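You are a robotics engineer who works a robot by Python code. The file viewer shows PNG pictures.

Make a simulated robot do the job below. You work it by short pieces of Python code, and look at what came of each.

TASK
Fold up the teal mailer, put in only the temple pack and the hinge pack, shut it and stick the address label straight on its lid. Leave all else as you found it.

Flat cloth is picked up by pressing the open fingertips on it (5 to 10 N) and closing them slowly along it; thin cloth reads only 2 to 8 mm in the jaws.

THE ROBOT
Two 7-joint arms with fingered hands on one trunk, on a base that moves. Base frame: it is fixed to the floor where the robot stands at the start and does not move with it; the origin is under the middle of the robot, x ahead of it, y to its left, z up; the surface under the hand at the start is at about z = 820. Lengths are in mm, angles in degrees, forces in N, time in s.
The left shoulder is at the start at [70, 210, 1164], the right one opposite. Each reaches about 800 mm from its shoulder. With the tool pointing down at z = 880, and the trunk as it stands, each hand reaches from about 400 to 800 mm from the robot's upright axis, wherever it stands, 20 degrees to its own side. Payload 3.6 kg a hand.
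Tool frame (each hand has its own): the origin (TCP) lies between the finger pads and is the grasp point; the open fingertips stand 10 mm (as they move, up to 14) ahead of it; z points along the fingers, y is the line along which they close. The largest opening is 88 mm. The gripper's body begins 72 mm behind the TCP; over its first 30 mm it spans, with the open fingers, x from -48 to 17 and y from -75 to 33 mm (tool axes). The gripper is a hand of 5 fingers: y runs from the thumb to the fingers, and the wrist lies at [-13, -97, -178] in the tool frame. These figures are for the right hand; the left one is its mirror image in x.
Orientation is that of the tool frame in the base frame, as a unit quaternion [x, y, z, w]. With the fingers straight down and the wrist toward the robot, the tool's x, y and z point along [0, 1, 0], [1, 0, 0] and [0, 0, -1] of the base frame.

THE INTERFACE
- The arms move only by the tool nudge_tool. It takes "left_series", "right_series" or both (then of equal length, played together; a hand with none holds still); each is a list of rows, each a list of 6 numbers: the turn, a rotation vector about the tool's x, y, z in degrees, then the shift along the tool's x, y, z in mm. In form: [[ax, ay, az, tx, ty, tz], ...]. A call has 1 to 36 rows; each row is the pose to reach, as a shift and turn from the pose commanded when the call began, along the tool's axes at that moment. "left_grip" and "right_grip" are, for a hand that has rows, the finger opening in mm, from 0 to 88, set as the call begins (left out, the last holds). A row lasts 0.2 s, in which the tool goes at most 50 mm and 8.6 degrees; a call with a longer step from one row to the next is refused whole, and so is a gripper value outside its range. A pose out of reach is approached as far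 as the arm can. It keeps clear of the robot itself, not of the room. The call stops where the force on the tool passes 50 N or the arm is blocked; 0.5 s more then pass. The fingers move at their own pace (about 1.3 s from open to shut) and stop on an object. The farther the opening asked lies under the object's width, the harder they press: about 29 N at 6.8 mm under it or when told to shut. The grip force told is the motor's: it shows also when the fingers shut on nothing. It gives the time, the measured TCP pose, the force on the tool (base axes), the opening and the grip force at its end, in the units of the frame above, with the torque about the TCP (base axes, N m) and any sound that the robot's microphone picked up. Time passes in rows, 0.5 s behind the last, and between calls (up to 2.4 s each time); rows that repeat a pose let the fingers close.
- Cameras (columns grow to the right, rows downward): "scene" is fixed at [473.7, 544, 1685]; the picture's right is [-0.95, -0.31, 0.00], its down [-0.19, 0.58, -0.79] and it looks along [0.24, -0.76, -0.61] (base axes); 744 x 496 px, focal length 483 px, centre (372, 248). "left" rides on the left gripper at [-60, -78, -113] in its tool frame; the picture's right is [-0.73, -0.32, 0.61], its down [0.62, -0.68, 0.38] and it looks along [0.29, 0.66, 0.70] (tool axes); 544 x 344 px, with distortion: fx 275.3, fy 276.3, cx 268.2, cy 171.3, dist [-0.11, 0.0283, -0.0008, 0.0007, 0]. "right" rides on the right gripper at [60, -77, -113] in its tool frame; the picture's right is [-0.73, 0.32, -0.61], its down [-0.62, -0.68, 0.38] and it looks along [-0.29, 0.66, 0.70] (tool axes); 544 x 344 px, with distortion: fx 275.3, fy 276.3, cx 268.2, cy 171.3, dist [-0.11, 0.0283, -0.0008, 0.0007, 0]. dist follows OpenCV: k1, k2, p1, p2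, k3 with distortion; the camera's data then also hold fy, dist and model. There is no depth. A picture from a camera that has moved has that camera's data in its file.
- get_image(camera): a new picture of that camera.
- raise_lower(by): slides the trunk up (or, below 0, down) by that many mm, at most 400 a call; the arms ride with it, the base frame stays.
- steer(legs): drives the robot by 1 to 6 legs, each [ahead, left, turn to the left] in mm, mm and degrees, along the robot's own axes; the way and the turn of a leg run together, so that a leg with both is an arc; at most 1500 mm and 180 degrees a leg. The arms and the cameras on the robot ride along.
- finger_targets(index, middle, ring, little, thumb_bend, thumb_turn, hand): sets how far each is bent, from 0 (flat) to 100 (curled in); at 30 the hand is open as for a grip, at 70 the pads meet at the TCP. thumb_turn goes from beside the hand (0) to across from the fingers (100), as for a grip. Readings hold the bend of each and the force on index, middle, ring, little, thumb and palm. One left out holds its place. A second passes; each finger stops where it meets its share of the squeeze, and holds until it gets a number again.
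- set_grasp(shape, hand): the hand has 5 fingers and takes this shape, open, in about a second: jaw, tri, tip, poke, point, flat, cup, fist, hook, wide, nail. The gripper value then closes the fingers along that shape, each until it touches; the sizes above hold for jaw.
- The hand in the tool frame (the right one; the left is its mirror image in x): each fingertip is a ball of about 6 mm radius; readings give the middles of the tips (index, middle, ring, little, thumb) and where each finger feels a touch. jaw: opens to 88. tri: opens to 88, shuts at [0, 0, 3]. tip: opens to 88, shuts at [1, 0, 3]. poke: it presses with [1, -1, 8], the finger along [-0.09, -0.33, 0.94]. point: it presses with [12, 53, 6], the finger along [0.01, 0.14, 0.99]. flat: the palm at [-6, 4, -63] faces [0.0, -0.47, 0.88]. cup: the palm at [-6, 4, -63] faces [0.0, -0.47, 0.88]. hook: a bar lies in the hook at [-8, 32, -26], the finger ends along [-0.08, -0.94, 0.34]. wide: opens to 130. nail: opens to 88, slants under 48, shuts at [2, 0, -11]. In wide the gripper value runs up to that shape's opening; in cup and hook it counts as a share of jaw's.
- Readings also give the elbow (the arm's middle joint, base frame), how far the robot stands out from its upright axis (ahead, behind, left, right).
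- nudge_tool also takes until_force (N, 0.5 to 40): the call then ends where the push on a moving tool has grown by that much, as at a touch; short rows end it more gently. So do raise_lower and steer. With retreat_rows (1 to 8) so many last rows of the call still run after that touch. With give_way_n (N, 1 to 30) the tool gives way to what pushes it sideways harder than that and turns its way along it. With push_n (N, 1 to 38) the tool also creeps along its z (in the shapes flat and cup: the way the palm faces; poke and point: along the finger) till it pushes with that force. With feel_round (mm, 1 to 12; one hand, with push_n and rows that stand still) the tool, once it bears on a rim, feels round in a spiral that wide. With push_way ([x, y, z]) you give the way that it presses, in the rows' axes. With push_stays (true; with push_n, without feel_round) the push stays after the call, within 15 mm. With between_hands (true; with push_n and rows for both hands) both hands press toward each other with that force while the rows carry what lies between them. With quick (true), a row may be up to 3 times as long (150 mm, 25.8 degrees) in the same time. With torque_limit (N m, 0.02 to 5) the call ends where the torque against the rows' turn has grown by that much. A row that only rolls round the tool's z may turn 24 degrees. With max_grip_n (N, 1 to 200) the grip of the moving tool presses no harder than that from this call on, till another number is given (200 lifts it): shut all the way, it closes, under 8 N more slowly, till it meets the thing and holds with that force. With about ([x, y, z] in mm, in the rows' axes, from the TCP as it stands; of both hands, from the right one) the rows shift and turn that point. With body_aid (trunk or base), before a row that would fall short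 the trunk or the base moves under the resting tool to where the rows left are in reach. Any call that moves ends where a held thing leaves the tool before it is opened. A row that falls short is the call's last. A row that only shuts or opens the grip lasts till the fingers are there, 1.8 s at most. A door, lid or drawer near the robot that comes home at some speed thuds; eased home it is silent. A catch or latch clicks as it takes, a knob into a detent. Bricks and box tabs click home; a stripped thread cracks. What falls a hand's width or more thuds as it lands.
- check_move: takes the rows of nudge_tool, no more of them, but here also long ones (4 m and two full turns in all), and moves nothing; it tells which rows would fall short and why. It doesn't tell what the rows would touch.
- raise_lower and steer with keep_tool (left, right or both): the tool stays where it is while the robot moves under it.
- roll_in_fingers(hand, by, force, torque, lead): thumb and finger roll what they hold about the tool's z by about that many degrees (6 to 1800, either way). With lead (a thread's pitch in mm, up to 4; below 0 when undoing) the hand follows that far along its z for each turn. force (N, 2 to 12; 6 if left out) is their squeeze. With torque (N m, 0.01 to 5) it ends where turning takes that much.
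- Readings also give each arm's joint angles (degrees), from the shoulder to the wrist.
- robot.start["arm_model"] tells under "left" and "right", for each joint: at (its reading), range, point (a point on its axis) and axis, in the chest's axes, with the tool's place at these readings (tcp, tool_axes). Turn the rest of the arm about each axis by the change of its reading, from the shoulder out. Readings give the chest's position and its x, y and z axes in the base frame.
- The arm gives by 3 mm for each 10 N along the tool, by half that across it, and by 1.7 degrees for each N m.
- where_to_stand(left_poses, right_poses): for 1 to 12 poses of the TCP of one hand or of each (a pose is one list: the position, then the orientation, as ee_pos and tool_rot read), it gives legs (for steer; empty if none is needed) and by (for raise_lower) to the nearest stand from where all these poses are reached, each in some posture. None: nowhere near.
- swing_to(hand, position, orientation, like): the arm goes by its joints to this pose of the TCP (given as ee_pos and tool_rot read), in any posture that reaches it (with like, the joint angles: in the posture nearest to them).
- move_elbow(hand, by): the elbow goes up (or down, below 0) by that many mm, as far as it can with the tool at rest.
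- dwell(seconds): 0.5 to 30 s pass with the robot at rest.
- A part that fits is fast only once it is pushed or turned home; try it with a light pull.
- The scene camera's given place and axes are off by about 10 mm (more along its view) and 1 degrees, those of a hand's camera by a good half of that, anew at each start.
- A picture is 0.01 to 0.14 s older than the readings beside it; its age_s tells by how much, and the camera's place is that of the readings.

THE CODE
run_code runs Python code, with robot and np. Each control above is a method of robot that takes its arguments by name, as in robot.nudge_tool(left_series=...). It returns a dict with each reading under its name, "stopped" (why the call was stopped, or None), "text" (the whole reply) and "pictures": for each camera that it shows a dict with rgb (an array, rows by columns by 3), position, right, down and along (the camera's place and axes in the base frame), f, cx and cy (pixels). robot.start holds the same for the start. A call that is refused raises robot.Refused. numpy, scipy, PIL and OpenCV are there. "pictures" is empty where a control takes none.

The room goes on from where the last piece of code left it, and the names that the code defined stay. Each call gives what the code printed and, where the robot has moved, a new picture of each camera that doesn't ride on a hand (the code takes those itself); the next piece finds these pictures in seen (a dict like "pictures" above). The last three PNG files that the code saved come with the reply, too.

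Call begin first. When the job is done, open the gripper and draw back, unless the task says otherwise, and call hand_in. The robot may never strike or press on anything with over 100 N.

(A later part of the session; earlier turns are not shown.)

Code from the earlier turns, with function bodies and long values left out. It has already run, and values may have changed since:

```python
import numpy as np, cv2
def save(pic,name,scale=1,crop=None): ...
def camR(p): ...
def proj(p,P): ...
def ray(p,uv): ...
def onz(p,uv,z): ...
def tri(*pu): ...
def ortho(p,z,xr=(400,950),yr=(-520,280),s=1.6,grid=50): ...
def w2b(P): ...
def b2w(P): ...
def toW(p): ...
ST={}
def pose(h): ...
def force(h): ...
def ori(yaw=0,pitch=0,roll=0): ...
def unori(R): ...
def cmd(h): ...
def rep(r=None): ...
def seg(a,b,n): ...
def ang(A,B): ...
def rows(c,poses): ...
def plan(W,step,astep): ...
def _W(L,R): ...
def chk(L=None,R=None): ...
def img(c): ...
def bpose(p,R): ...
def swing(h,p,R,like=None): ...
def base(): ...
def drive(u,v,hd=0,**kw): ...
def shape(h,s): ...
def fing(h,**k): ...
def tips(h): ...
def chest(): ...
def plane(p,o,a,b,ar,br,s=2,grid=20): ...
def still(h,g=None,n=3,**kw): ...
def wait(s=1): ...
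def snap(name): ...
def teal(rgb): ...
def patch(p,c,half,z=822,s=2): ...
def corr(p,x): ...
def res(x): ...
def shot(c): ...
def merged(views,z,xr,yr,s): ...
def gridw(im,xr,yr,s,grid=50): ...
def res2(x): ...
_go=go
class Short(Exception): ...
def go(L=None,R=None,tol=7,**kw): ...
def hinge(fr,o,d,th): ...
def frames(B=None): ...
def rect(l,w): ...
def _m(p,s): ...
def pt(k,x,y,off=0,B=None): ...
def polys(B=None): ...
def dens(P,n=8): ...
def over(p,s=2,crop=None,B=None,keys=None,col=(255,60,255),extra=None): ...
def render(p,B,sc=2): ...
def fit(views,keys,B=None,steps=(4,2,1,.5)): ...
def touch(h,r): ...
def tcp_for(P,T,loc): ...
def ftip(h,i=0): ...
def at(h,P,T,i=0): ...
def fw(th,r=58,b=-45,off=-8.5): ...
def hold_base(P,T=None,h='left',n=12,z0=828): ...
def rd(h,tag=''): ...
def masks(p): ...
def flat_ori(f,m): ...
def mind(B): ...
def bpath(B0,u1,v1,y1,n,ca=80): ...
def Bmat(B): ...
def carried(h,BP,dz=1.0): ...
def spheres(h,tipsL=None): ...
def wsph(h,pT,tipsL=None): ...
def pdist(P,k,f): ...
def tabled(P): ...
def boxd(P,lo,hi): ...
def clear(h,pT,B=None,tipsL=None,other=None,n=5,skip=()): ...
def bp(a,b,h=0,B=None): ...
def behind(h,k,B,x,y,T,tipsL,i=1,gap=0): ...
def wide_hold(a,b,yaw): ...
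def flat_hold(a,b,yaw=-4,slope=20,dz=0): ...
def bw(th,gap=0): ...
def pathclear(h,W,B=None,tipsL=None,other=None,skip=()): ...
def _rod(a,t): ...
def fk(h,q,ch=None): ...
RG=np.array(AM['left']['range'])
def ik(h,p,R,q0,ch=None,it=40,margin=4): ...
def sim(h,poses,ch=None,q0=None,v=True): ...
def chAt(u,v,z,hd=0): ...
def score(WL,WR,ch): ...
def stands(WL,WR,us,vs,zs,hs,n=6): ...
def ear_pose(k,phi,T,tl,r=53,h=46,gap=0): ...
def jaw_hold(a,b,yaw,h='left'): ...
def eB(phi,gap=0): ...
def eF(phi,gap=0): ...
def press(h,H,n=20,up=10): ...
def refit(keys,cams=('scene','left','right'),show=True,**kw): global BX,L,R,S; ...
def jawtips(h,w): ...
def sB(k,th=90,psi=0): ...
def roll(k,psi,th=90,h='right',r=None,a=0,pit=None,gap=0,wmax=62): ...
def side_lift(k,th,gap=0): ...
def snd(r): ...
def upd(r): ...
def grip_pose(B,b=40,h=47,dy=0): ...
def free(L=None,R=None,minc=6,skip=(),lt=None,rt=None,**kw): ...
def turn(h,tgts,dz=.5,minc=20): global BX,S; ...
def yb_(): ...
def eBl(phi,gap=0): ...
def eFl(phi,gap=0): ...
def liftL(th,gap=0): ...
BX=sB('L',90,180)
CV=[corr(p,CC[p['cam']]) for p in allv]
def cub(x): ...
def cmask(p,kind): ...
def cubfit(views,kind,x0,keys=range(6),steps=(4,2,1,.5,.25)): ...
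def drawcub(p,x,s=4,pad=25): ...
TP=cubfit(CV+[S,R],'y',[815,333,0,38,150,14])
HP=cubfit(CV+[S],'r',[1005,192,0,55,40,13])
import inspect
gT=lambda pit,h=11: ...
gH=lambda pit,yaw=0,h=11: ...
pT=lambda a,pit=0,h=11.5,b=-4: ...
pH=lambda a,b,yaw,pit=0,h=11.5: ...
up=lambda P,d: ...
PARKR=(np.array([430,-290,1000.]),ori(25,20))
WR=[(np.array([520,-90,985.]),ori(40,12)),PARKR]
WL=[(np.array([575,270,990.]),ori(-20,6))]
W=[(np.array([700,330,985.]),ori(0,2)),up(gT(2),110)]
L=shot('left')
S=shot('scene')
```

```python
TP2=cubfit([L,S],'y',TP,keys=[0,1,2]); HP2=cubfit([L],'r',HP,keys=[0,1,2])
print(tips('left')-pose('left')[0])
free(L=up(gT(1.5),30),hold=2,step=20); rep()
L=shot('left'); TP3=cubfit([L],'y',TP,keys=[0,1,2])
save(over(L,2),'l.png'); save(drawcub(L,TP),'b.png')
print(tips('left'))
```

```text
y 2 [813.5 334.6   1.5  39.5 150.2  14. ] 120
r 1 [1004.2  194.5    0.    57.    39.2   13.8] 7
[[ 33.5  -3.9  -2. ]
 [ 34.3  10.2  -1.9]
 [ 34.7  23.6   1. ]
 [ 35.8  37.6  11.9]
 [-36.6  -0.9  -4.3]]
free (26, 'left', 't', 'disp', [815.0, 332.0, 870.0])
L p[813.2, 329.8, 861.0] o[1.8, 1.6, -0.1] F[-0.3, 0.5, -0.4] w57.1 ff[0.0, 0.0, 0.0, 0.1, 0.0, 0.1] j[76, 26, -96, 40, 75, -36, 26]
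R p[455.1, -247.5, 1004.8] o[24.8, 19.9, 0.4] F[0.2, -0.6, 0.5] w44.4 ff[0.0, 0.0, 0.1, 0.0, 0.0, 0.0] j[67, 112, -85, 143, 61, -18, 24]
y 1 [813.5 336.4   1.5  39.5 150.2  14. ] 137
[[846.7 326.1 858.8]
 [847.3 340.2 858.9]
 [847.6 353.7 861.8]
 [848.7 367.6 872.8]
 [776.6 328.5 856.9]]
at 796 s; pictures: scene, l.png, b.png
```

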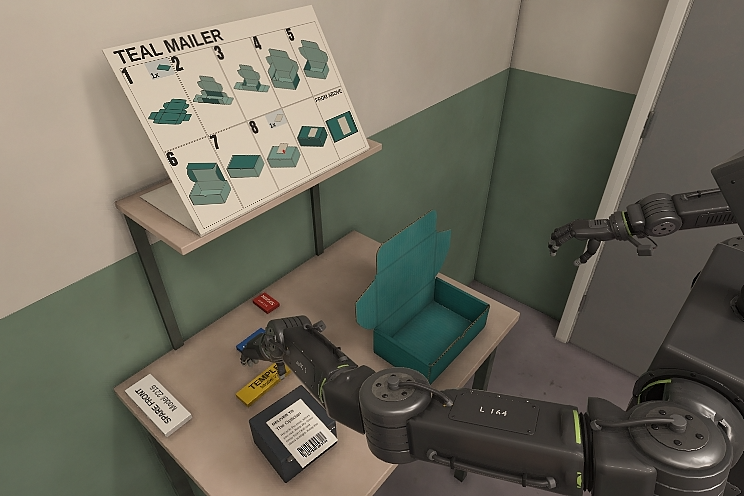

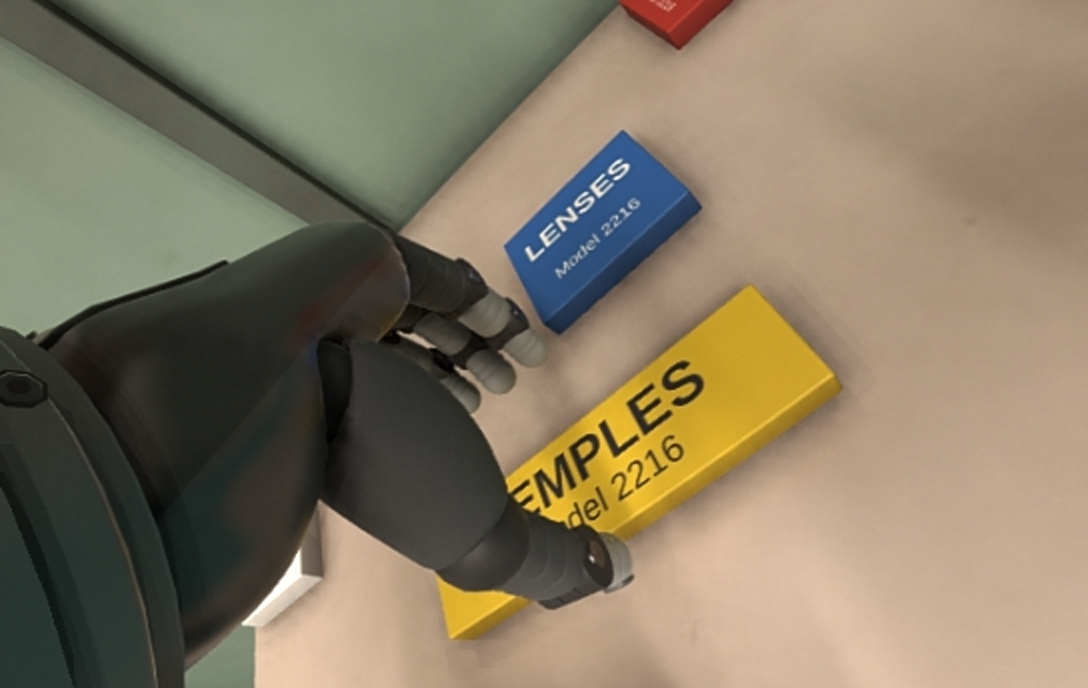

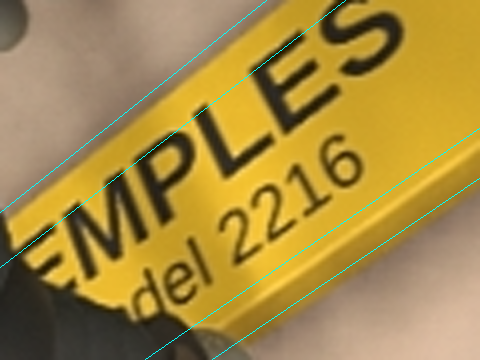

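```python
G=(np.array([814.3,334,830.5]),ori(1.5,0))
go(L=up(G,14),step=15,hold=1,quiet=True)
r=_go(L=G,step=5,until_force=3,hold=1); print(r['stopped'], tips('left').round(1))
r=still('left',28,n=5,max_grip_n=15); rep(); print(ST['left_finger_force'],tips('left').round(1))
go(L=up(G,25),step=8,hold=1); 
L=shot('left'); save(L,'l.png',2)
```

```text
L p[817.2, 334.6, 829.6] o[1.0, 0.3, -0.0] F[-0.7, -0.3, 0.6] w57.1 ff[0.0, 0.3, 0.0, 0.1, 0.0, 0.0] j[72, 19, -91, 24, 82, -35, 11]
R p[454.8, -248.2, 1005.6] o[24.8, 19.9, 0.4] F[0.6, 0.3, -0.4] w44.4 ff[0.0, 0.0, 0.0, 0.0, 0.1, 0.1] j[67, 112, -85, 143, 61, -18, 24]
None [[850.6 330.5 826.7]
 [851.5 344.6 826.7]
 [852.  358.  829.6]
 [853.6 372.  840.5]
 [780.6 333.9 826.3]]
L p[817.0, 334.7, 829.6] o[1.0, 0.3, -0.0] F[0.4, -0.2, 1.2] w33.5 ff[8.0, 4.6, 2.3, 0.1, 15.2, 0.1] j[72, 19, -91, 24, 82, -35, 11]
R p[454.6, -248.1, 1005.7] o[24.8, 19.9, 0.4] F[0.2, 0.4, 0.2] w44.4 ff[0.0, 0.1, 0.1, 0.1, 0.0, 0.0] j[67, 112, -85, 143, 61, -18, 24]
14.9 [[840.2 330.2 825.9]
 [838.9 345.1 826.7]
 [839.7 358.8 830.4]
 [836.3 370.2 839.9]
 [793.3 333.  827.5]]
L p[813.6, 332.9, 857.3] o[1.8, -0.2, -0.1] F[0.2, -0.1, -0.4] w33.2 ff[7.6, 4.3, 2.7, 0.1, 14.6, 0.0] j[75, 25, -93, 36, 77, -38, 21]
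R p[454.6, -247.9, 1005.7] o[24.8, 19.9, 0.4] F[-0.2, -0.4, -0.4] w44.4 ff[0.0, 0.1, 0.1, 0.1, 0.0, 0.1] j[67, 112, -85, 143, 61, -18, 24]
at 802 s; pictures: scene, l.png
```

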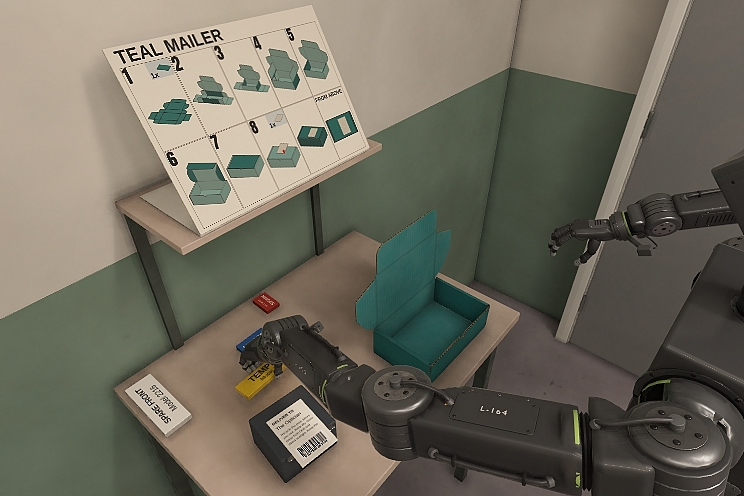

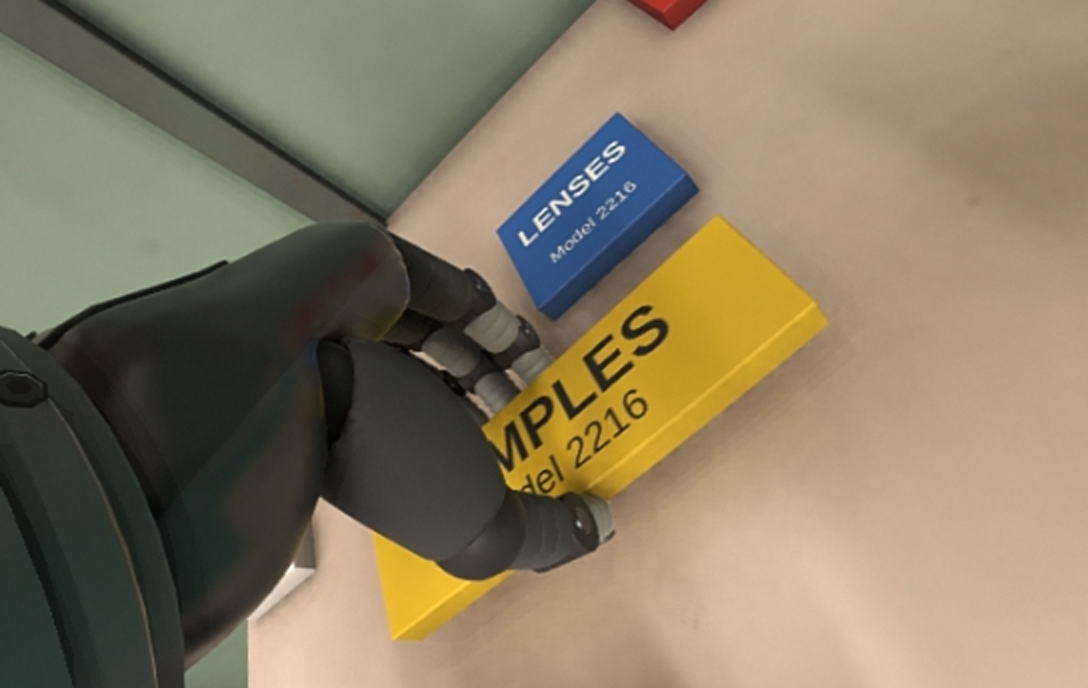

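```python
W=[(np.array([814,334,950.]),ori(1.5,0)),(np.array([630,300,950.]),ori(1,0)),(bp(-2,-1,115),ori(BX['yaw'],0))]
sim('left',W+[pT(12)])
free(L=W,hold=2,step=25); rep()
refit(['u','v','yaw'],cams=('scene','left'))
```

```text
[814. 334. 950.] [ 85.  30. -94.  46.  77. -48.  24.] 0.0 elb [ 431.  397. 1166.] wr [ 717.  344. 1128.]
[630. 300. 950.] [  90.   60. -102.  111.   52.  -59.   65.] 0.0 elb [ 334.  517. 1186.] wr [ 533.  311. 1128.]
[622.   8. 936.] [  90.   11. -104.   93.   51.  -75.   93.] 0.2 elb [ 460.  296. 1185.] wr [ 525.   20. 1114.]
[636.   6. 833.] [  83.    5. -114.   80.   45.  -63.   98.] 0.0 elb [ 457.  267. 1139.] wr [ 539.   17. 1011.]
free (23, 'left', 'm', 'FL', [627.0, 174.0, 944.0])
L p[620.7, 9.5, 937.0] o[0.8, 0.2, 0.0] F[0.4, -0.6, -0.8] w32.6 ff[7.0, 4.3, 2.4, 0.0, 13.6, 0.0] j[96, 9, -111, 94, 55, -70, 98]
R p[454.7, -248.5, 1005.6] o[24.8, 19.9, 0.4] F[-0.8, 0.2, -0.1] w44.4 ff[0.1, 0.0, 0.0, 0.1, 0.1, 0.0] j[67, 111, -85, 143, 60, -18, 24]
fit {'u': 626.0, 'v': 7.5, 'yaw': 0.8} 14594
at 808 s; pictures: scene, a.png, l.png
```

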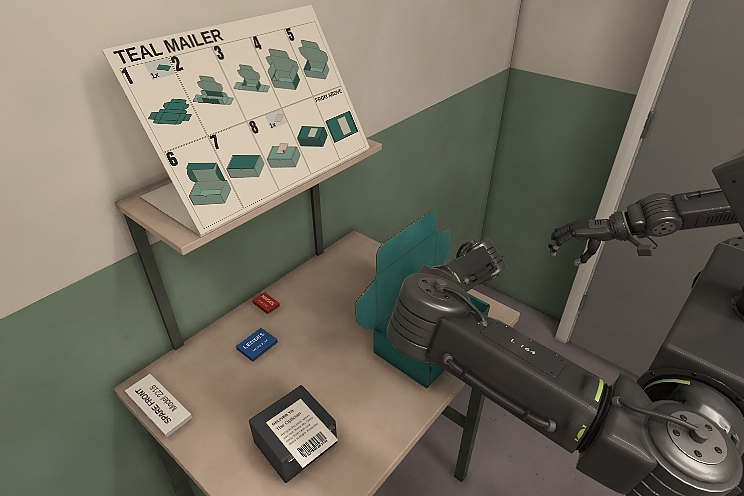

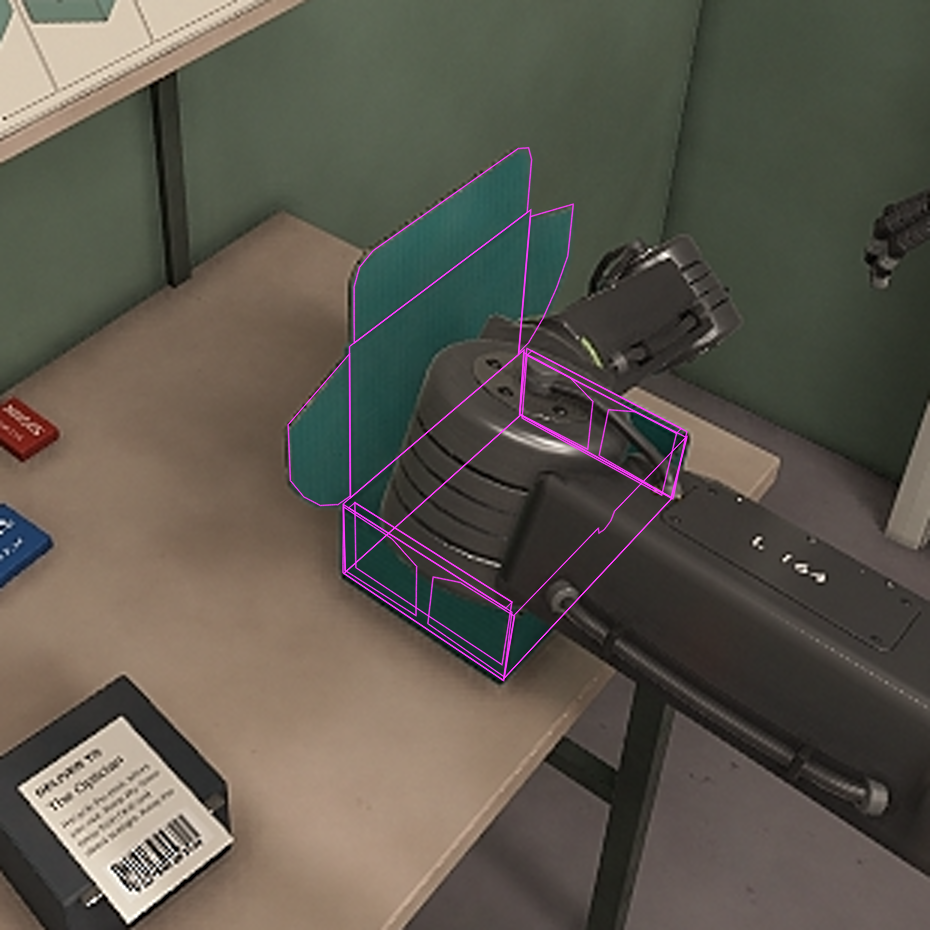

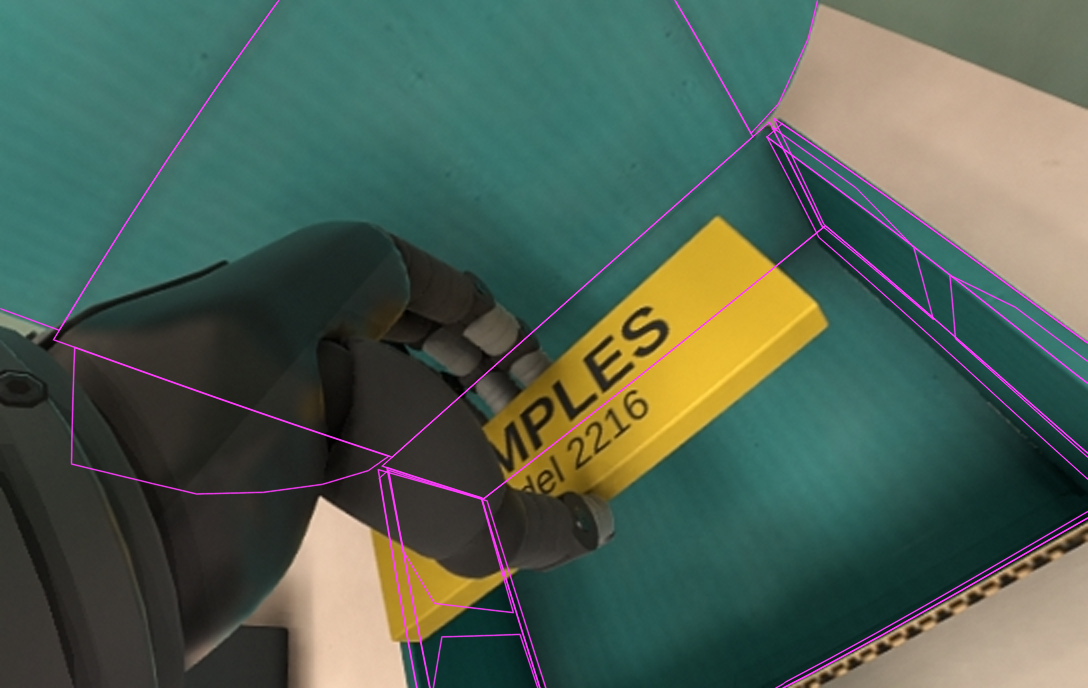

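```python
BX.update(u=624.5,v=9.0)
free(L=[pT(6,0,80,-1),pT(12,0,24,-1)],hold=1,step=20)
r=_go(L=pT(12,0,7,-1),step=3,until_force=2); print(r['stopped'])
r=still('left',47,n=4); rep(); print(tips('left').round(1))
p,T=pose('left')
free(L=[(p+[0,0,25],T),pT(0,0,115,-1)],hold=1,step=20,minc=-1,skip=('base',))
refit([],cams=('scene','left'))
TPb=cubfit([L],'y',[637,9,0.8,38,150,16.2],keys=[0,1,2])
```

```text
free (13, 'left', 'm', 'B', [637.0, 8.0, 846.0])
STOP: stopped in row 6 (left hand): the force on the tool changed by as much as was asked; the commanded pose now lies on the row's line, as far along as the tool got
L p[637.7, 6.8, 833.6] o[0.8, -0.0, 0.0] F[0.0, 0.0, 0.6] w32.5 ff[7.5, 4.1, 2.2, 0.1, 13.6, 0.0] j[85, 4, -117, 81, 46, -61, 100]
R p[455.0, -248.6, 1005.4] o[24.8, 19.9, 0.4] F[-0.1, 0.4, -0.2] w44.4 ff[0.1, 0.1, 0.1, 0.1, 0.1, 0.0] j[67, 112, -84, 143, 62, -18, 23]
  | stopped in row 6 (left hand): the force on the tool changed by as much as was asked; the commanded pose now lies on the row's line, as far along as the tool got
stopped in row 6 (left hand): the force on the tool changed by as much as was asked; the commanded pose now lies on the row's line, as far along as the tool got
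L p[637.6, 6.8, 833.8] o[0.8, 0.1, 0.1] F[-1.5, -0.6, 0.1] w48.0 ff[0.1, 0.0, 0.0, 0.0, 0.0, 0.0] j[85, 4, -117, 81, 46, -61, 100]
R p[454.7, -248.5, 1005.7] o[24.8, 19.9, 0.4] F[-0.1, -0.1, 0.3] w44.4 ff[0.1, 0.0, 0.1, 0.0, 0.0, 0.0] j[67, 112, -84, 143, 62, -18, 23]
[[666.7   1.9 830. ]
 [666.1  15.9 831.1]
 [667.2  31.4 834.1]
 [667.5  42.  843.3]
 [606.7   6.4 831.1]]
free (9, 'left', 'm', 'B', [638.0, 7.0, 842.0])
y 1 [638.    9.8   3.3  38.  150.   16.2] 45
at 815 s; pictures: scene, a.png, l.png
```

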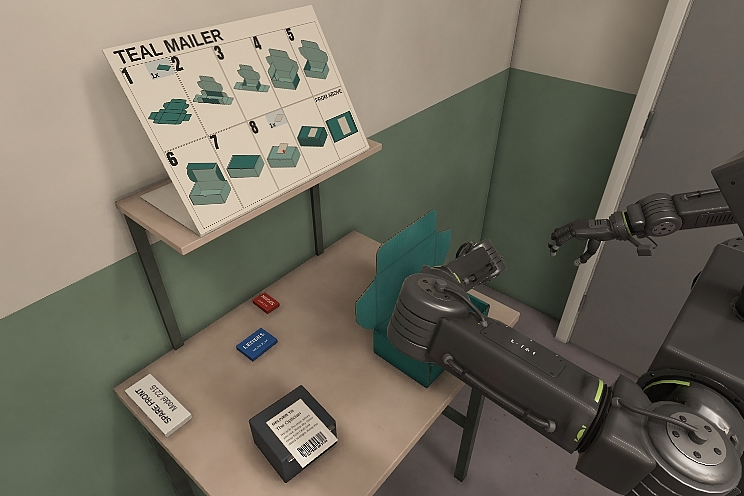

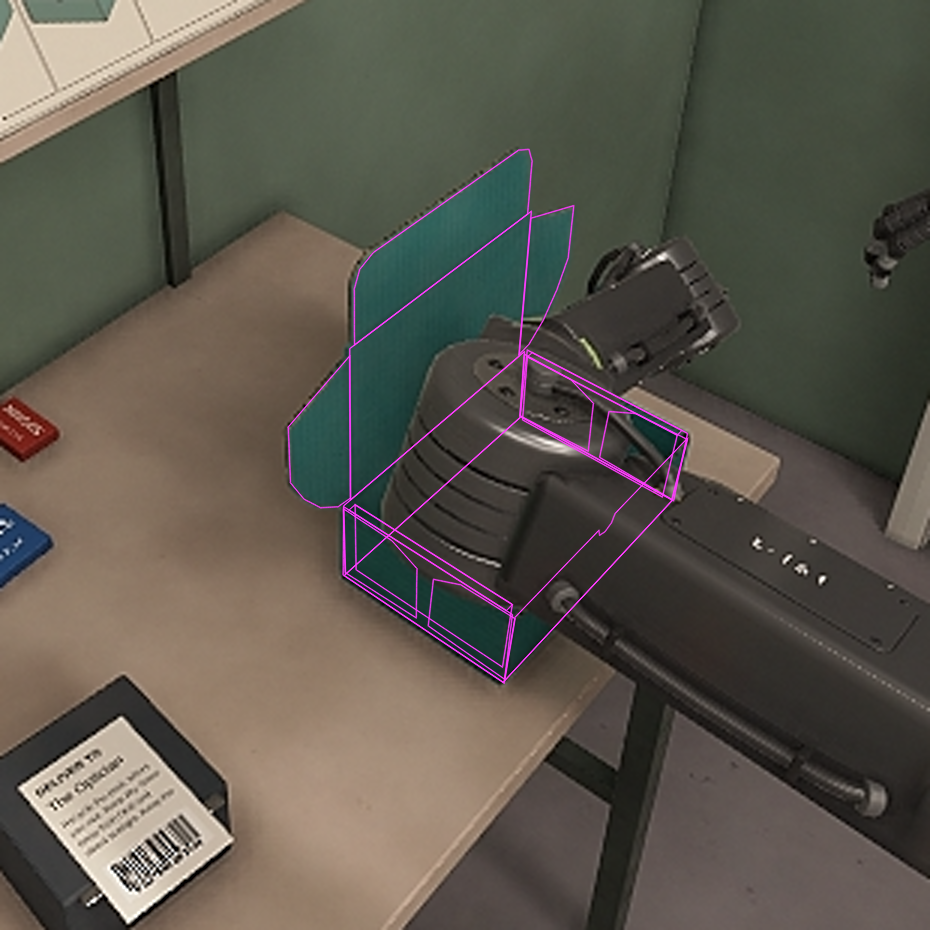

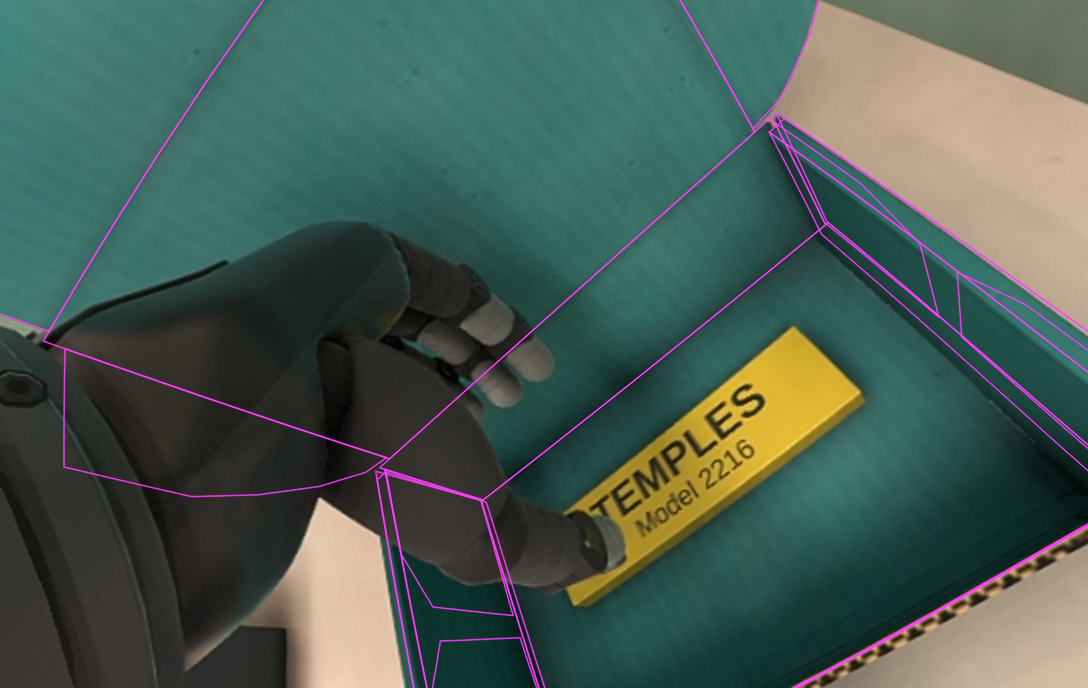

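```python
HP=np.array([1005,194.3,0,57,39.2,13.8])
gH=lambda pit,yaw=0,h=10.8:(np.array([HP[0],HP[1]-2,819.7+h]),ori(yaw,pit))
WH=[(np.array([700,330,970.]),ori(-10,0)),(np.array([900,270,940.]),ori(0,0)),up(gH(0),80),gH(0)]
WP=[(np.array([620,280,960.]),ori(-50,0)),up(pH(-32,0,-89),110),pH(-32,0,-89),pH(-10,0,-89)]
stands(WH+WP,[],[215,235,250],[140,180,220,260],[1135,1160,1185],[-35,-28,-20],6)
ch=chAt(240,200,1185,-28); q=sim('left',WH+WP,ch)
```

```text
[(-28.7, 215, 140, 1185, -20), (-31.0, 215, 260, 1160, -20), (-31.7, 215, 140, 1160, -20), (-32.5, 215, 140, 1135, -20), (-35.1, 215, 220, 1135, -20), (-36.2, 215, 180, 1160, -20)]
[700. 330. 970.] [ 141.  102. -143.  140.   52.  -77.   62.] 47.2 elb [ 534.  628. 1135.] wr [ 658.  364. 1160.]
[900. 270. 940.] [ 112.   63. -131.  104.   55.  -57.   84.] 0.1 elb [ 661.  513. 1228.] wr [ 803.  283. 1118.]
[1005.  192.  910.] [  96.   39. -122.   64.   70.  -47.   70.] 0.0 elb [ 706.  388. 1195.] wr [ 908.  205. 1088.]
[1005.  192.  830.] [  84.   35. -120.   54.   66.  -40.   72.] 0.0 elb [ 705.  366. 1145.] wr [ 908.  205. 1008.]
[620. 280. 960.] [ 150.  113. -143.  140.   73.  -69.   13.] 98.3 elb [ 507.  624. 1082.] wr [ 657.  389. 1169.]
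[593.   9. 943.] [ 110.   29. -125.  125.   57.  -31.   54.] 0.0 elb [ 697.  342. 1265.] wr [ 603.  106. 1121.]
[593.   9. 833.] [  89.   29. -124.  116.   36.  -33.   58.] 0.0 elb [ 707.  333. 1163.] wr [ 603.  106. 1011.]
[615.   9. 833.] [  89.   30. -124.  113.   41.  -29.   52.] 0.0 elb [ 707.  340. 1167.] wr [ 625.  106. 1011.]
at 815 s; pictures: none, as the robot has not moved
```

```python
K0=(np.array([850,300,960.]),ori(0,0))
W1=[(np.array([615,120,960.]),ori(0,0)),(np.array([630,300,970.]),ori(0,0)),K0]
sim('left',W1)
for st in ((235,110,-15),(235,110,-22),(240,80,-10)):
    print(st); sim('left',[K0,(np.array([950,230,920.]),ori(0,0)),up(gH(0),70),gH(0)],chAt(st[0],st[1],1185,st[2]))
WP=[K0,(np.array([720,300,960.]),ori(-40,0)),(np.array([620,230,960.]),ori(-70,0)),up(pH(-32,0,-89),110),pH(-32,0,-89),pH(-10,0,-89)]
stands(WP,[],[80,120,160],[100,160,220],[1135,1185],[-20,-10,0],6)
```

```text
[615. 120. 960.] [ 106.   28. -119.  109.   56.  -63.   95.] 0.0 elb [ 429.  386. 1254.] wr [ 518.  133. 1138.]
[630. 300. 970.] [ 111.   56. -124.  111.   59.  -51.   69.] 0.0 elb [ 337.  508. 1242.] wr [ 533.  313. 1148.]
[850. 300. 960.] [  88.   15. -109.   23.  101.  -44.   10.] 7.2 elb [ 455.  321. 1171.] wr [ 745.  313. 1134.]
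(235, 110, -15)
[850. 300. 960.] [ 110.   66. -124.  108.   57.  -55.   70.] 0.0 elb [ 564.  520. 1221.] wr [ 753.  313. 1138.]
[950. 230. 920.] [  97.   42. -120.   76.   66.  -46.   66.] 0.0 elb [ 640.  414. 1203.] wr [ 853.  243. 1098.]
[1005.  192.  900.] [  89.   27. -116.   48.   78.  -42.   51.] 0.0 elb [ 662.  334. 1169.] wr [ 908.  205. 1078.]
[1005.  192.  830.] [  80.   21. -115.   36.   79.  -35.   47.] 0.0 elb [ 658.  306. 1121.] wr [ 908.  205. 1008.]
(235, 110, -22)
[850. 300. 960.] [ 114.   79. -125.  113.   54.  -59.   68.] 0.0 elb [ 563.  526. 1202.] wr [ 753.  313. 1138.]
[950. 230. 920.] [ 100.   54. -122.   84.   62.  -47.   69.] 0.0 elb [ 650.  424. 1205.] wr [ 853.  243. 1098.]
[1005.  192.  900.] [  92.   40. -118.   61.   72.  -42.   59.] 0.0 elb [ 678.  353. 1182.] wr [ 908.  205. 1078.]
[1005.  192.  830.] [  83.   36. -118.   52.   71.  -35.   60.] 0.0 elb [ 679.  330. 1140.] wr [ 908.  205. 1008.]
(240, 80, -10)
[850. 300. 960.] [ 109.   62. -123.  104.   59.  -52.   66.] 0.0 elb [ 549.  504. 1223.] wr [ 753.  313. 1138.]
[950. 230. 920.] [  96.   38. -119.   72.   69.  -44.   61.] 0.0 elb [ 627.  398. 1201.] wr [ 853.  243. 1098.]
[1005.  192.  900.] [  88.   22. -114.   43.   82.  -41.   44.] 0.0 elb [ 650.  314. 1162.] wr [ 908.  205. 1078.]
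[1005.  192.  830.] [  78.   15. -112.   27.   85.  -35.   36.] 0.0 elb [ 643.  278. 1110.] wr [ 908.  205. 1008.]
[(33.2, 80, 100, 1185, -20), (31.9, 80, 160, 1185, -20), (30.8, 120, 100, 1185, -10), (30.5, 120, 160, 1185, -10), (29.5, 160, 100, 1185, 0), (29.4, 80, 220, 1185, -20)]
at 815 s; pictures: none, as the robot has not moved
```

```python
K0=(np.array([822,305,955.]),ori(0,0))
W1=[(np.array([612,120,955.]),ori(0,0)),(np.array([625,300,960.]),ori(0,0)),K0]
free(L=W1,lg=76,hold=1); rep()
drive(235,110,-20,keep_tool='left')
```

```text
free (27, 'left', 'm', 'LID', [621.0, 18.0, 936.0])
L p[823.6, 304.6, 952.9] o[-0.3, -0.1, -0.2] F[0.4, -0.0, 1.0] w78.0 ff[0.0, 0.0, 0.0, 0.1, 0.1, 0.0] j[91, 25, -109, 43, 91, -43, 23]
R p[454.7, -248.1, 1005.6] o[24.8, 19.9, 0.4] F[0.4, -0.2, 0.5] w44.4 ff[0.0, 0.1, 0.0, 0.0, 0.1, 0.0] j[67, 112, -83, 143, 63, -18, 22]
L p[826.1, 301.0, 954.2] o[-0.5, -0.4, -0.0] F[1.3, 0.1, -0.3] w78.0 ff[0.0, 0.0, 0.0, 0.1, 0.0, 0.0] j[109, 81, -122, 117, 51, -59, 69]
R p[478.1, -308.4, 1004.7] o[4.3, 19.9, 0.1] F[0.7, -0.1, -1.0] w44.4 ff[0.1, 0.0, 0.1, 0.0, 0.0, 0.0] j[67, 111, -86, 142, 60, -18, 24]
base (array([233.8, 109.7]), -20.299999999999997)
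at 825 s; pictures: scene
```

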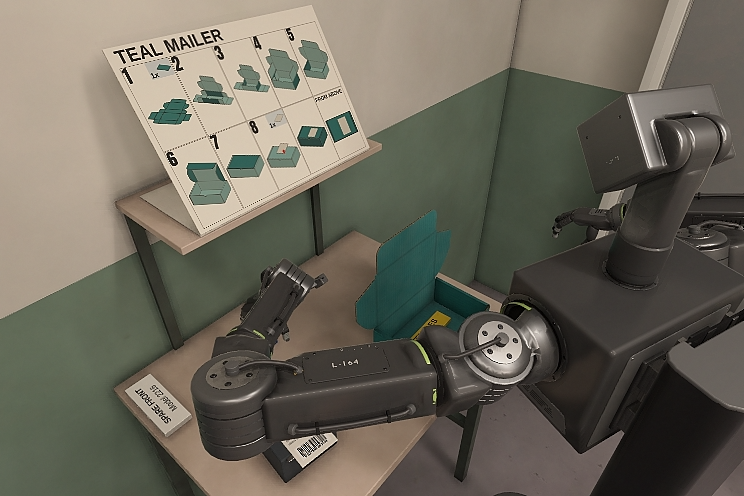

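```python
free(L=[(np.array([900,250,925.]),ori(0,2)),(np.array([955,200,895.]),ori(0,3))],lg=72,hold=2,step=25); rep()
L=shot('left'); HP2=cubfit([L],'r',HP,keys=[0,1,2]); HP3=cubfit([L],'r',HP)
from PIL import Image, ImageDraw
def lines(p,LL,s=2,cols=None):
    im=Image.fromarray(p['rgb']).resize((p['rgb'].shape[1]*s,p['rgb'].shape[0]*s),Image.BICUBIC); d=ImageDraw.Draw(im)
    for i,P in enumerate(LL):
        P=np.array(P,float); Q=np.concatenate([np.linspace(P[j],P[j+1],20) for j in range(len(P)-1)]); Q=Q[((Q-p['position'])@p['along'])/np.linalg.norm(Q-p['position'],axis=1)>.55]
        if len(Q)>1: d.line([tuple((q+.5)*s) for q in proj(p,Q)],fill=(cols or [(255,0,255),(0,255,255),(255,255,0),(0,255,0)]*9)[i])
    return im
im=lines(L,[[(u,-100,819.7),(u,400,819.7)] for u in (1040,1050,1060,1070)]); im.save('l.png')
```

```text
free (64, 'left', 'wrist80', 'shelf', [893.0, 255.0, 928.0])
L p[951.7, 199.0, 895.4] o[0.1, 2.9, -0.2] F[-0.1, 0.5, 0.5] w72.2 ff[0.0, 0.0, 0.1, 0.1, 0.0, 0.0] j[95, 48, -120, 81, 53, -45, 78]
R p[477.6, -308.5, 1004.8] o[4.3, 19.9, 0.1] F[0.7, -1.0, -0.1] w44.4 ff[0.0, 0.1, 0.1, 0.0, 0.0, 0.0] j[67, 112, -84, 143, 62, -18, 23]
r 1 [1006.5  194.     0.    57.    39.2   13.8] 15
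r 1 [1008.   193.4    0.    65.5   38.    16.8] 2
at 827 s; pictures: scene, l.png
```

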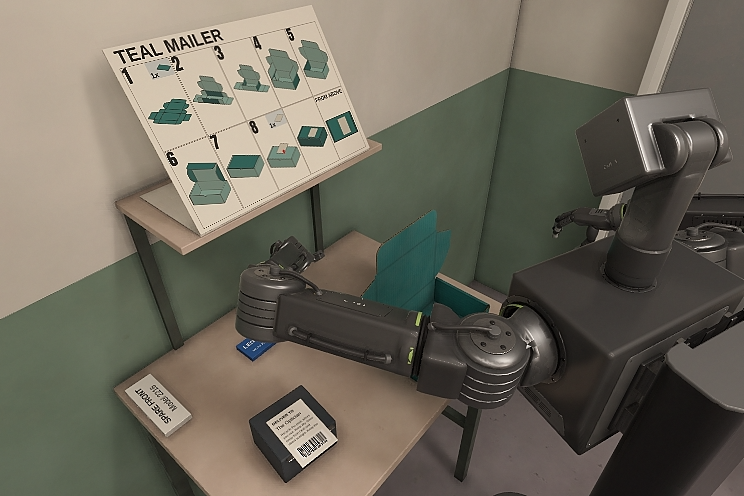

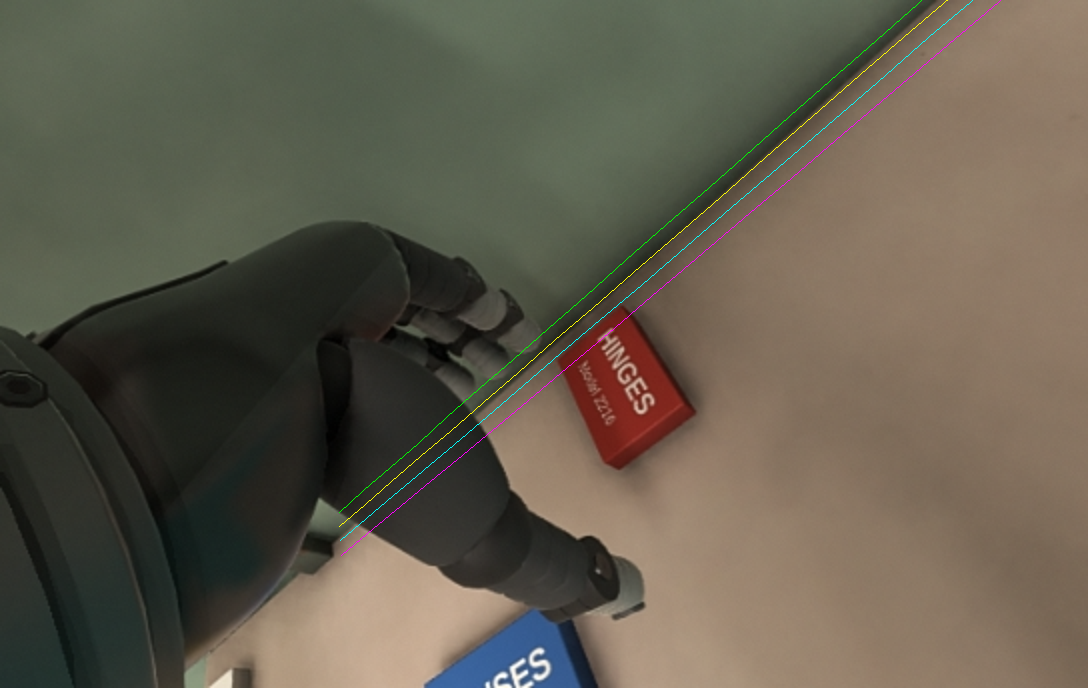

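```python
for uv,z in (((618,468),819.7),((695,412),819.7),((620,307),833.7),((558,357),833.7),((688,404),833.7),((607,459),833.7)):
    print(onz(L,(uv[0]/2-.5,uv[1]/2-.5),z).round(1))
print(cubfit([L]+[c for c in CV],'r',HP))
for pit in (0,3,6):
    s,names=wsph('left',gH(pit),tips('left')*0+ (tips('left')-pose('left')[0])@pose('left')[1])[:2] if isinstance(wsph('left',gH(pit)),tuple) else (None,None)
    print(pit,sorted([(round(a[0]+a[3],1),round(a[2]-a[3],1),n) for a,n in zip(s,names)])[-3:])
save(L,'b.png',6,crop=(255,135,365,245))
```

```text
[[979.1 214.4 819.7]]
[[978.6 175.2 819.7]]
[[1034.7  175.2  833.7]]
[[1036.1  212.1  833.7]]
[[974.8 173.2 833.7]]
[[976.8 211.5 833.7]]
r 9 [1006.9  194.    -0.8   58.5   39.4   13.3] 53
[1006.9  194.1   -0.8   58.5   39.5   13.3]
0 [(np.float64(1063.7), np.float64(840.9), 'm'), (np.float64(1063.7), np.float64(857.7), 'm'), (np.float64(1065.1), np.float64(849.6), 'm')]
3 [(np.float64(1061.8), np.float64(860.3), 'm'), (np.float64(1062.7), np.float64(843.6), 'm'), (np.float64(1063.6), np.float64(852.3), 'm')]
6 [(np.float64(1059.8), np.float64(862.8), 'm'), (np.float64(1061.6), np.float64(846.2), 'm'), (np.float64(1062.0), np.float64(855.0), 'm')]
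at 827 s; pictures: b.png
```

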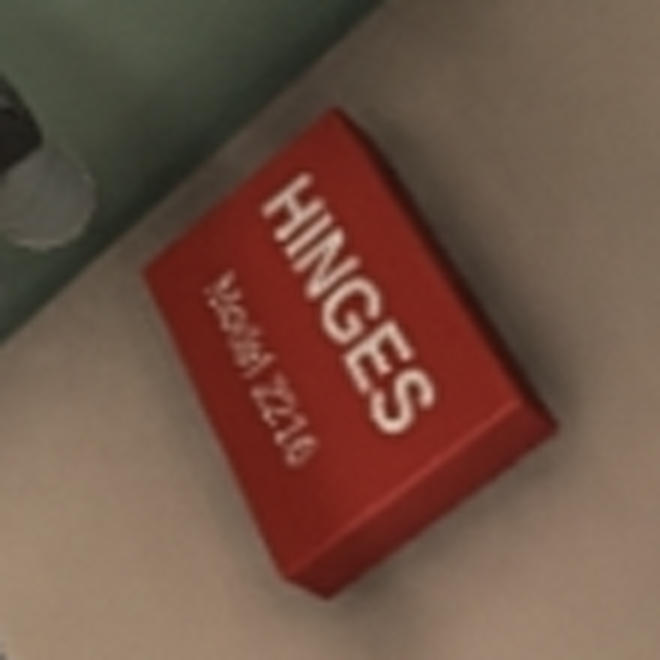

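```python
HP=np.array([1006.7,194,-0.5,58.5,39.4,13.5])
Gh=lambda u,z:(np.array([u,191.5,z]),ori(-0.5,1.5))
free(L=Gh(985,856),step=15,hold=1)
r=_go(L=Gh(1005.5,852),step=4,until_force=2.5,hold=1); print(r['stopped']); print(tips('left').round(1))
L=shot('left'); im=lines(L,[cub(HP)[[0,1]]]); save(L,'l.png',2); cubfit([L],'r',HP,keys=[0,1,2])
```

```text
free (26, 'left', 'tT', 'table', [985.0, 192.0, 856.0])
STOP: stopped in row 6 (left hand): the force on the tool changed by as much as was asked; the commanded pose now lies on the row's line, as far along as the tool got
L p[1002.8, 190.5, 852.3] o[-0.5, 1.6, 0.1] F[-1.7, 0.6, 0.5] w71.6 ff[0.1, 1.7, 0.0, 0.0, 0.1, 0.0] j[85, 36, -117, 55, 66, -36, 62]
R p[477.0, -309.3, 1005.4] o[4.3, 19.9, 0.1] F[0.1, -0.8, -0.7] w44.4 ff[0.0, 0.0, 0.1, 0.0, 0.0, 0.0] j[67, 112, -84, 143, 62, -18, 23]
  | stopped in row 6 (left hand): the force on the tool changed by as much as was asked; the commanded pose now lies on the row's line, as far along as the tool got
stopped in row 6 (left hand): the force on the tool changed by as much as was asked; the commanded pose now lies on the row's line, as far along as the tool got
[[1045.   185.2  850.1]
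 [1043.7  198.9  849.9]
 [1044.   213.4  853.2]
 [1046.2  226.5  866.1]
 [ 960.5  190.3  848.4]]
r 1 [1005.4  194.5   -0.5   58.5   39.4   13.5] 1
at 830 s; pictures: scene, l.png
```

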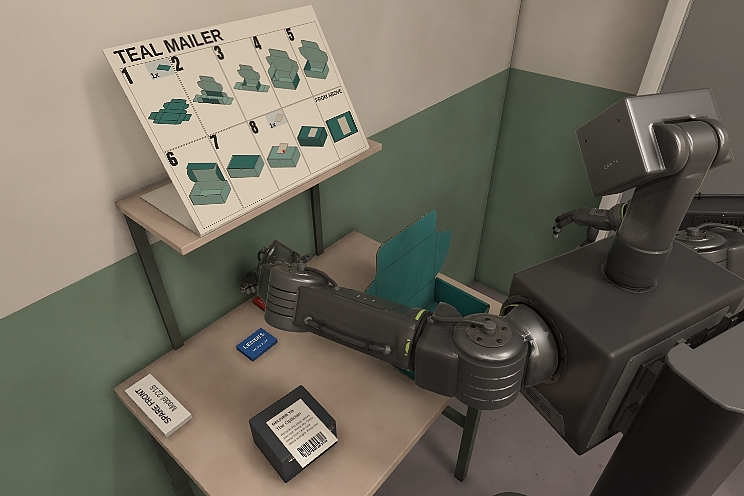

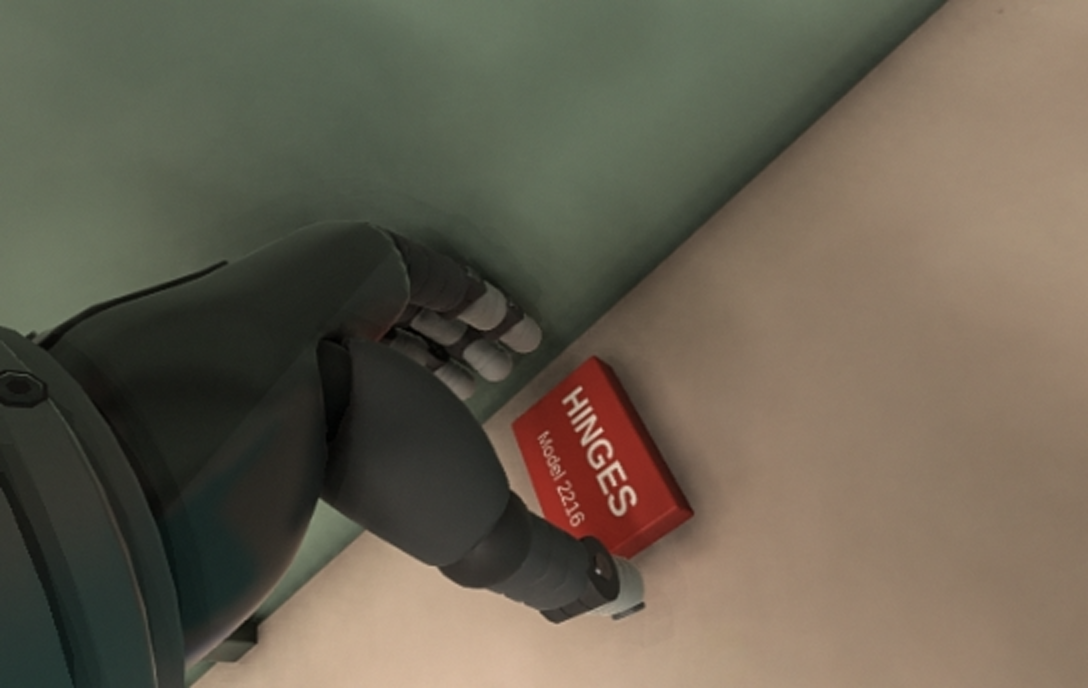

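```python
p,T=cmd('left'); print(p)
T2=ori(-0.5,2.5)
go(L=(np.array([p[0]-1.5,191.5,850]),T2),hold=1)
r=_go(L=(np.array([p[0]-1.5,191.5,831.5]),T2),step=3,until_force=3.5,hold=1); print(r['stopped']); print(tips('left').round(1))
L=shot('left'); save(L,'l.png',2)
```

```text
[1002.8  190.5  852.3]
L p[1001.7, 192.8, 849.5] o[-0.5, 2.3, -0.1] F[0.2, 0.2, 0.4] w72.1 ff[0.0, 0.0, 0.0, 0.0, 0.0, 0.1] j[85, 37, -118, 57, 64, -36, 65]
R p[477.2, -309.1, 1005.5] o[4.3, 19.9, 0.1] F[-0.8, 0.2, -0.3] w44.4 ff[0.0, 0.0, 0.0, 0.1, 0.1, 0.0] j[67, 112, -84, 143, 62, -18, 23]
L p[1001.6, 192.1, 832.8] o[-0.5, 2.9, -0.1] F[0.1, -0.1, -0.7] w72.3 ff[0.1, 0.1, 0.0, 0.1, 0.0, 0.0] j[83, 36, -117, 55, 61, -34, 67]
R p[477.1, -309.3, 1005.4] o[4.3, 19.9, 0.1] F[-0.2, -0.1, -0.2] w44.4 ff[0.0, 0.1, 0.1, 0.0, 0.1, 0.0] j[67, 112, -84, 143, 62, -18, 23]
None
[[1043.8  186.7  831.7]
 [1043.8  200.3  831.2]
 [1042.7  214.9  834.6]
 [1044.7  228.   847.5]
 [ 959.4  191.8  827.9]]
at 832 s; pictures: scene, l.png
```

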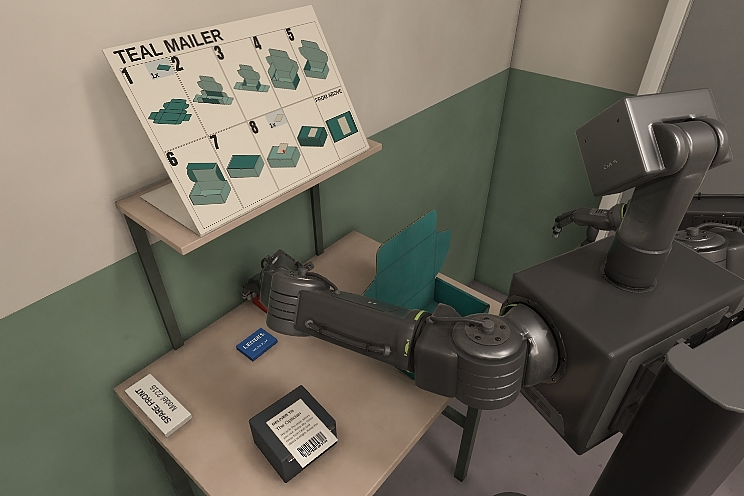

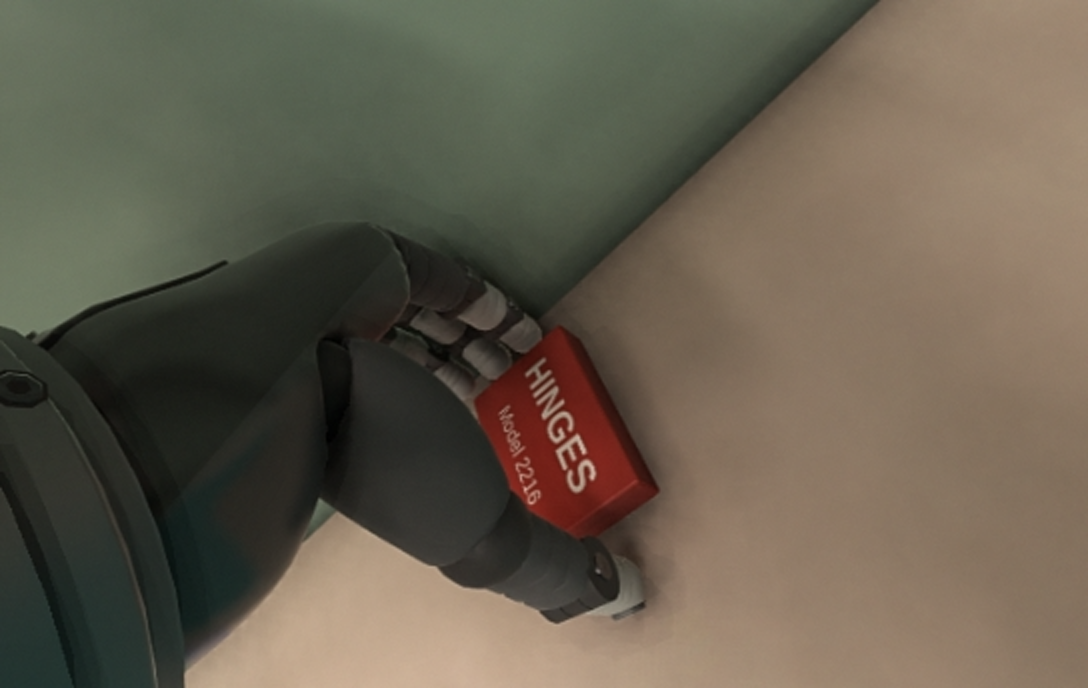

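```python
go(L=[(np.array([999,190.5,830.8]),ori(-0.5,1.5)),(np.array([995,190.5,829.8]),ori(-0.5,0))],step=3,hold=1); print(tips('left').round(1))
r=still('left',48,n=5,max_grip_n=15); rep(); print(ST['left_finger_force'],tips('left').round(1))
go(L=(np.array([990,191,860]),ori(-0.5,0)),step=8,hold=1)
L=shot('left'); save(L,'l.png',2)
```

```text
L p[995.7, 188.5, 829.0] o[-0.5, 0.2, 0.4] F[0.9, -0.1, 2.9] w73.4 ff[0.1, 3.0, 0.1, 0.1, 0.1, 0.1] j[82, 35, -117, 54, 66, -36, 62]
R p[477.0, -309.4, 1005.4] o[4.4, 19.9, 0.2] F[0.3, -0.3, 0.0] w44.4 ff[0.0, 0.1, 0.1, 0.0, 0.1, 0.0] j[67, 112, -84, 143, 62, -18, 23]
[[1037.9  183.1  825.8]
 [1039.7  198.1  826.6]
 [1036.9  211.3  829.1]
 [1039.5  224.3  842. ]
 [ 953.2  189.1  825.1]]
L p[993.7, 189.9, 829.5] o[-0.6, 0.1, 0.2] F[-0.8, -1.4, 3.1] w54.9 ff[9.1, 4.7, 1.7, 0.1, 15.4, 0.0] j[82, 35, -117, 54, 66, -36, 62]
R p[476.8, -309.5, 1005.4] o[4.4, 19.9, 0.2] F[0.9, -0.4, -0.1] w44.4 ff[0.0, 0.0, 0.0, 0.1, 0.0, 0.0] j[67, 112, -84, 143, 62, -18, 23]
15.2 [[1027.2  184.3  825.7]
 [1028.   199.6  826.4]
 [1027.3  212.5  828.7]
 [1023.7  224.9  840.8]
 [ 960.1  190.1  826.8]]
L p[989.0, 190.3, 858.3] o[-0.6, 0.1, 0.2] F[-0.8, 0.6, 0.1] w54.7 ff[8.1, 4.3, 1.7, 0.0, 14.2, 0.0] j[86, 39, -116, 61, 64, -40, 64]
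R p[477.1, -309.2, 1005.5] o[4.3, 19.9, 0.1] F[-0.6, -0.2, -0.4] w44.4 ff[0.1, 0.0, 0.0, 0.1, 0.1, 0.1] j[67, 112, -84, 143, 62, -18, 23]
at 836 s; pictures: scene, l.png
```

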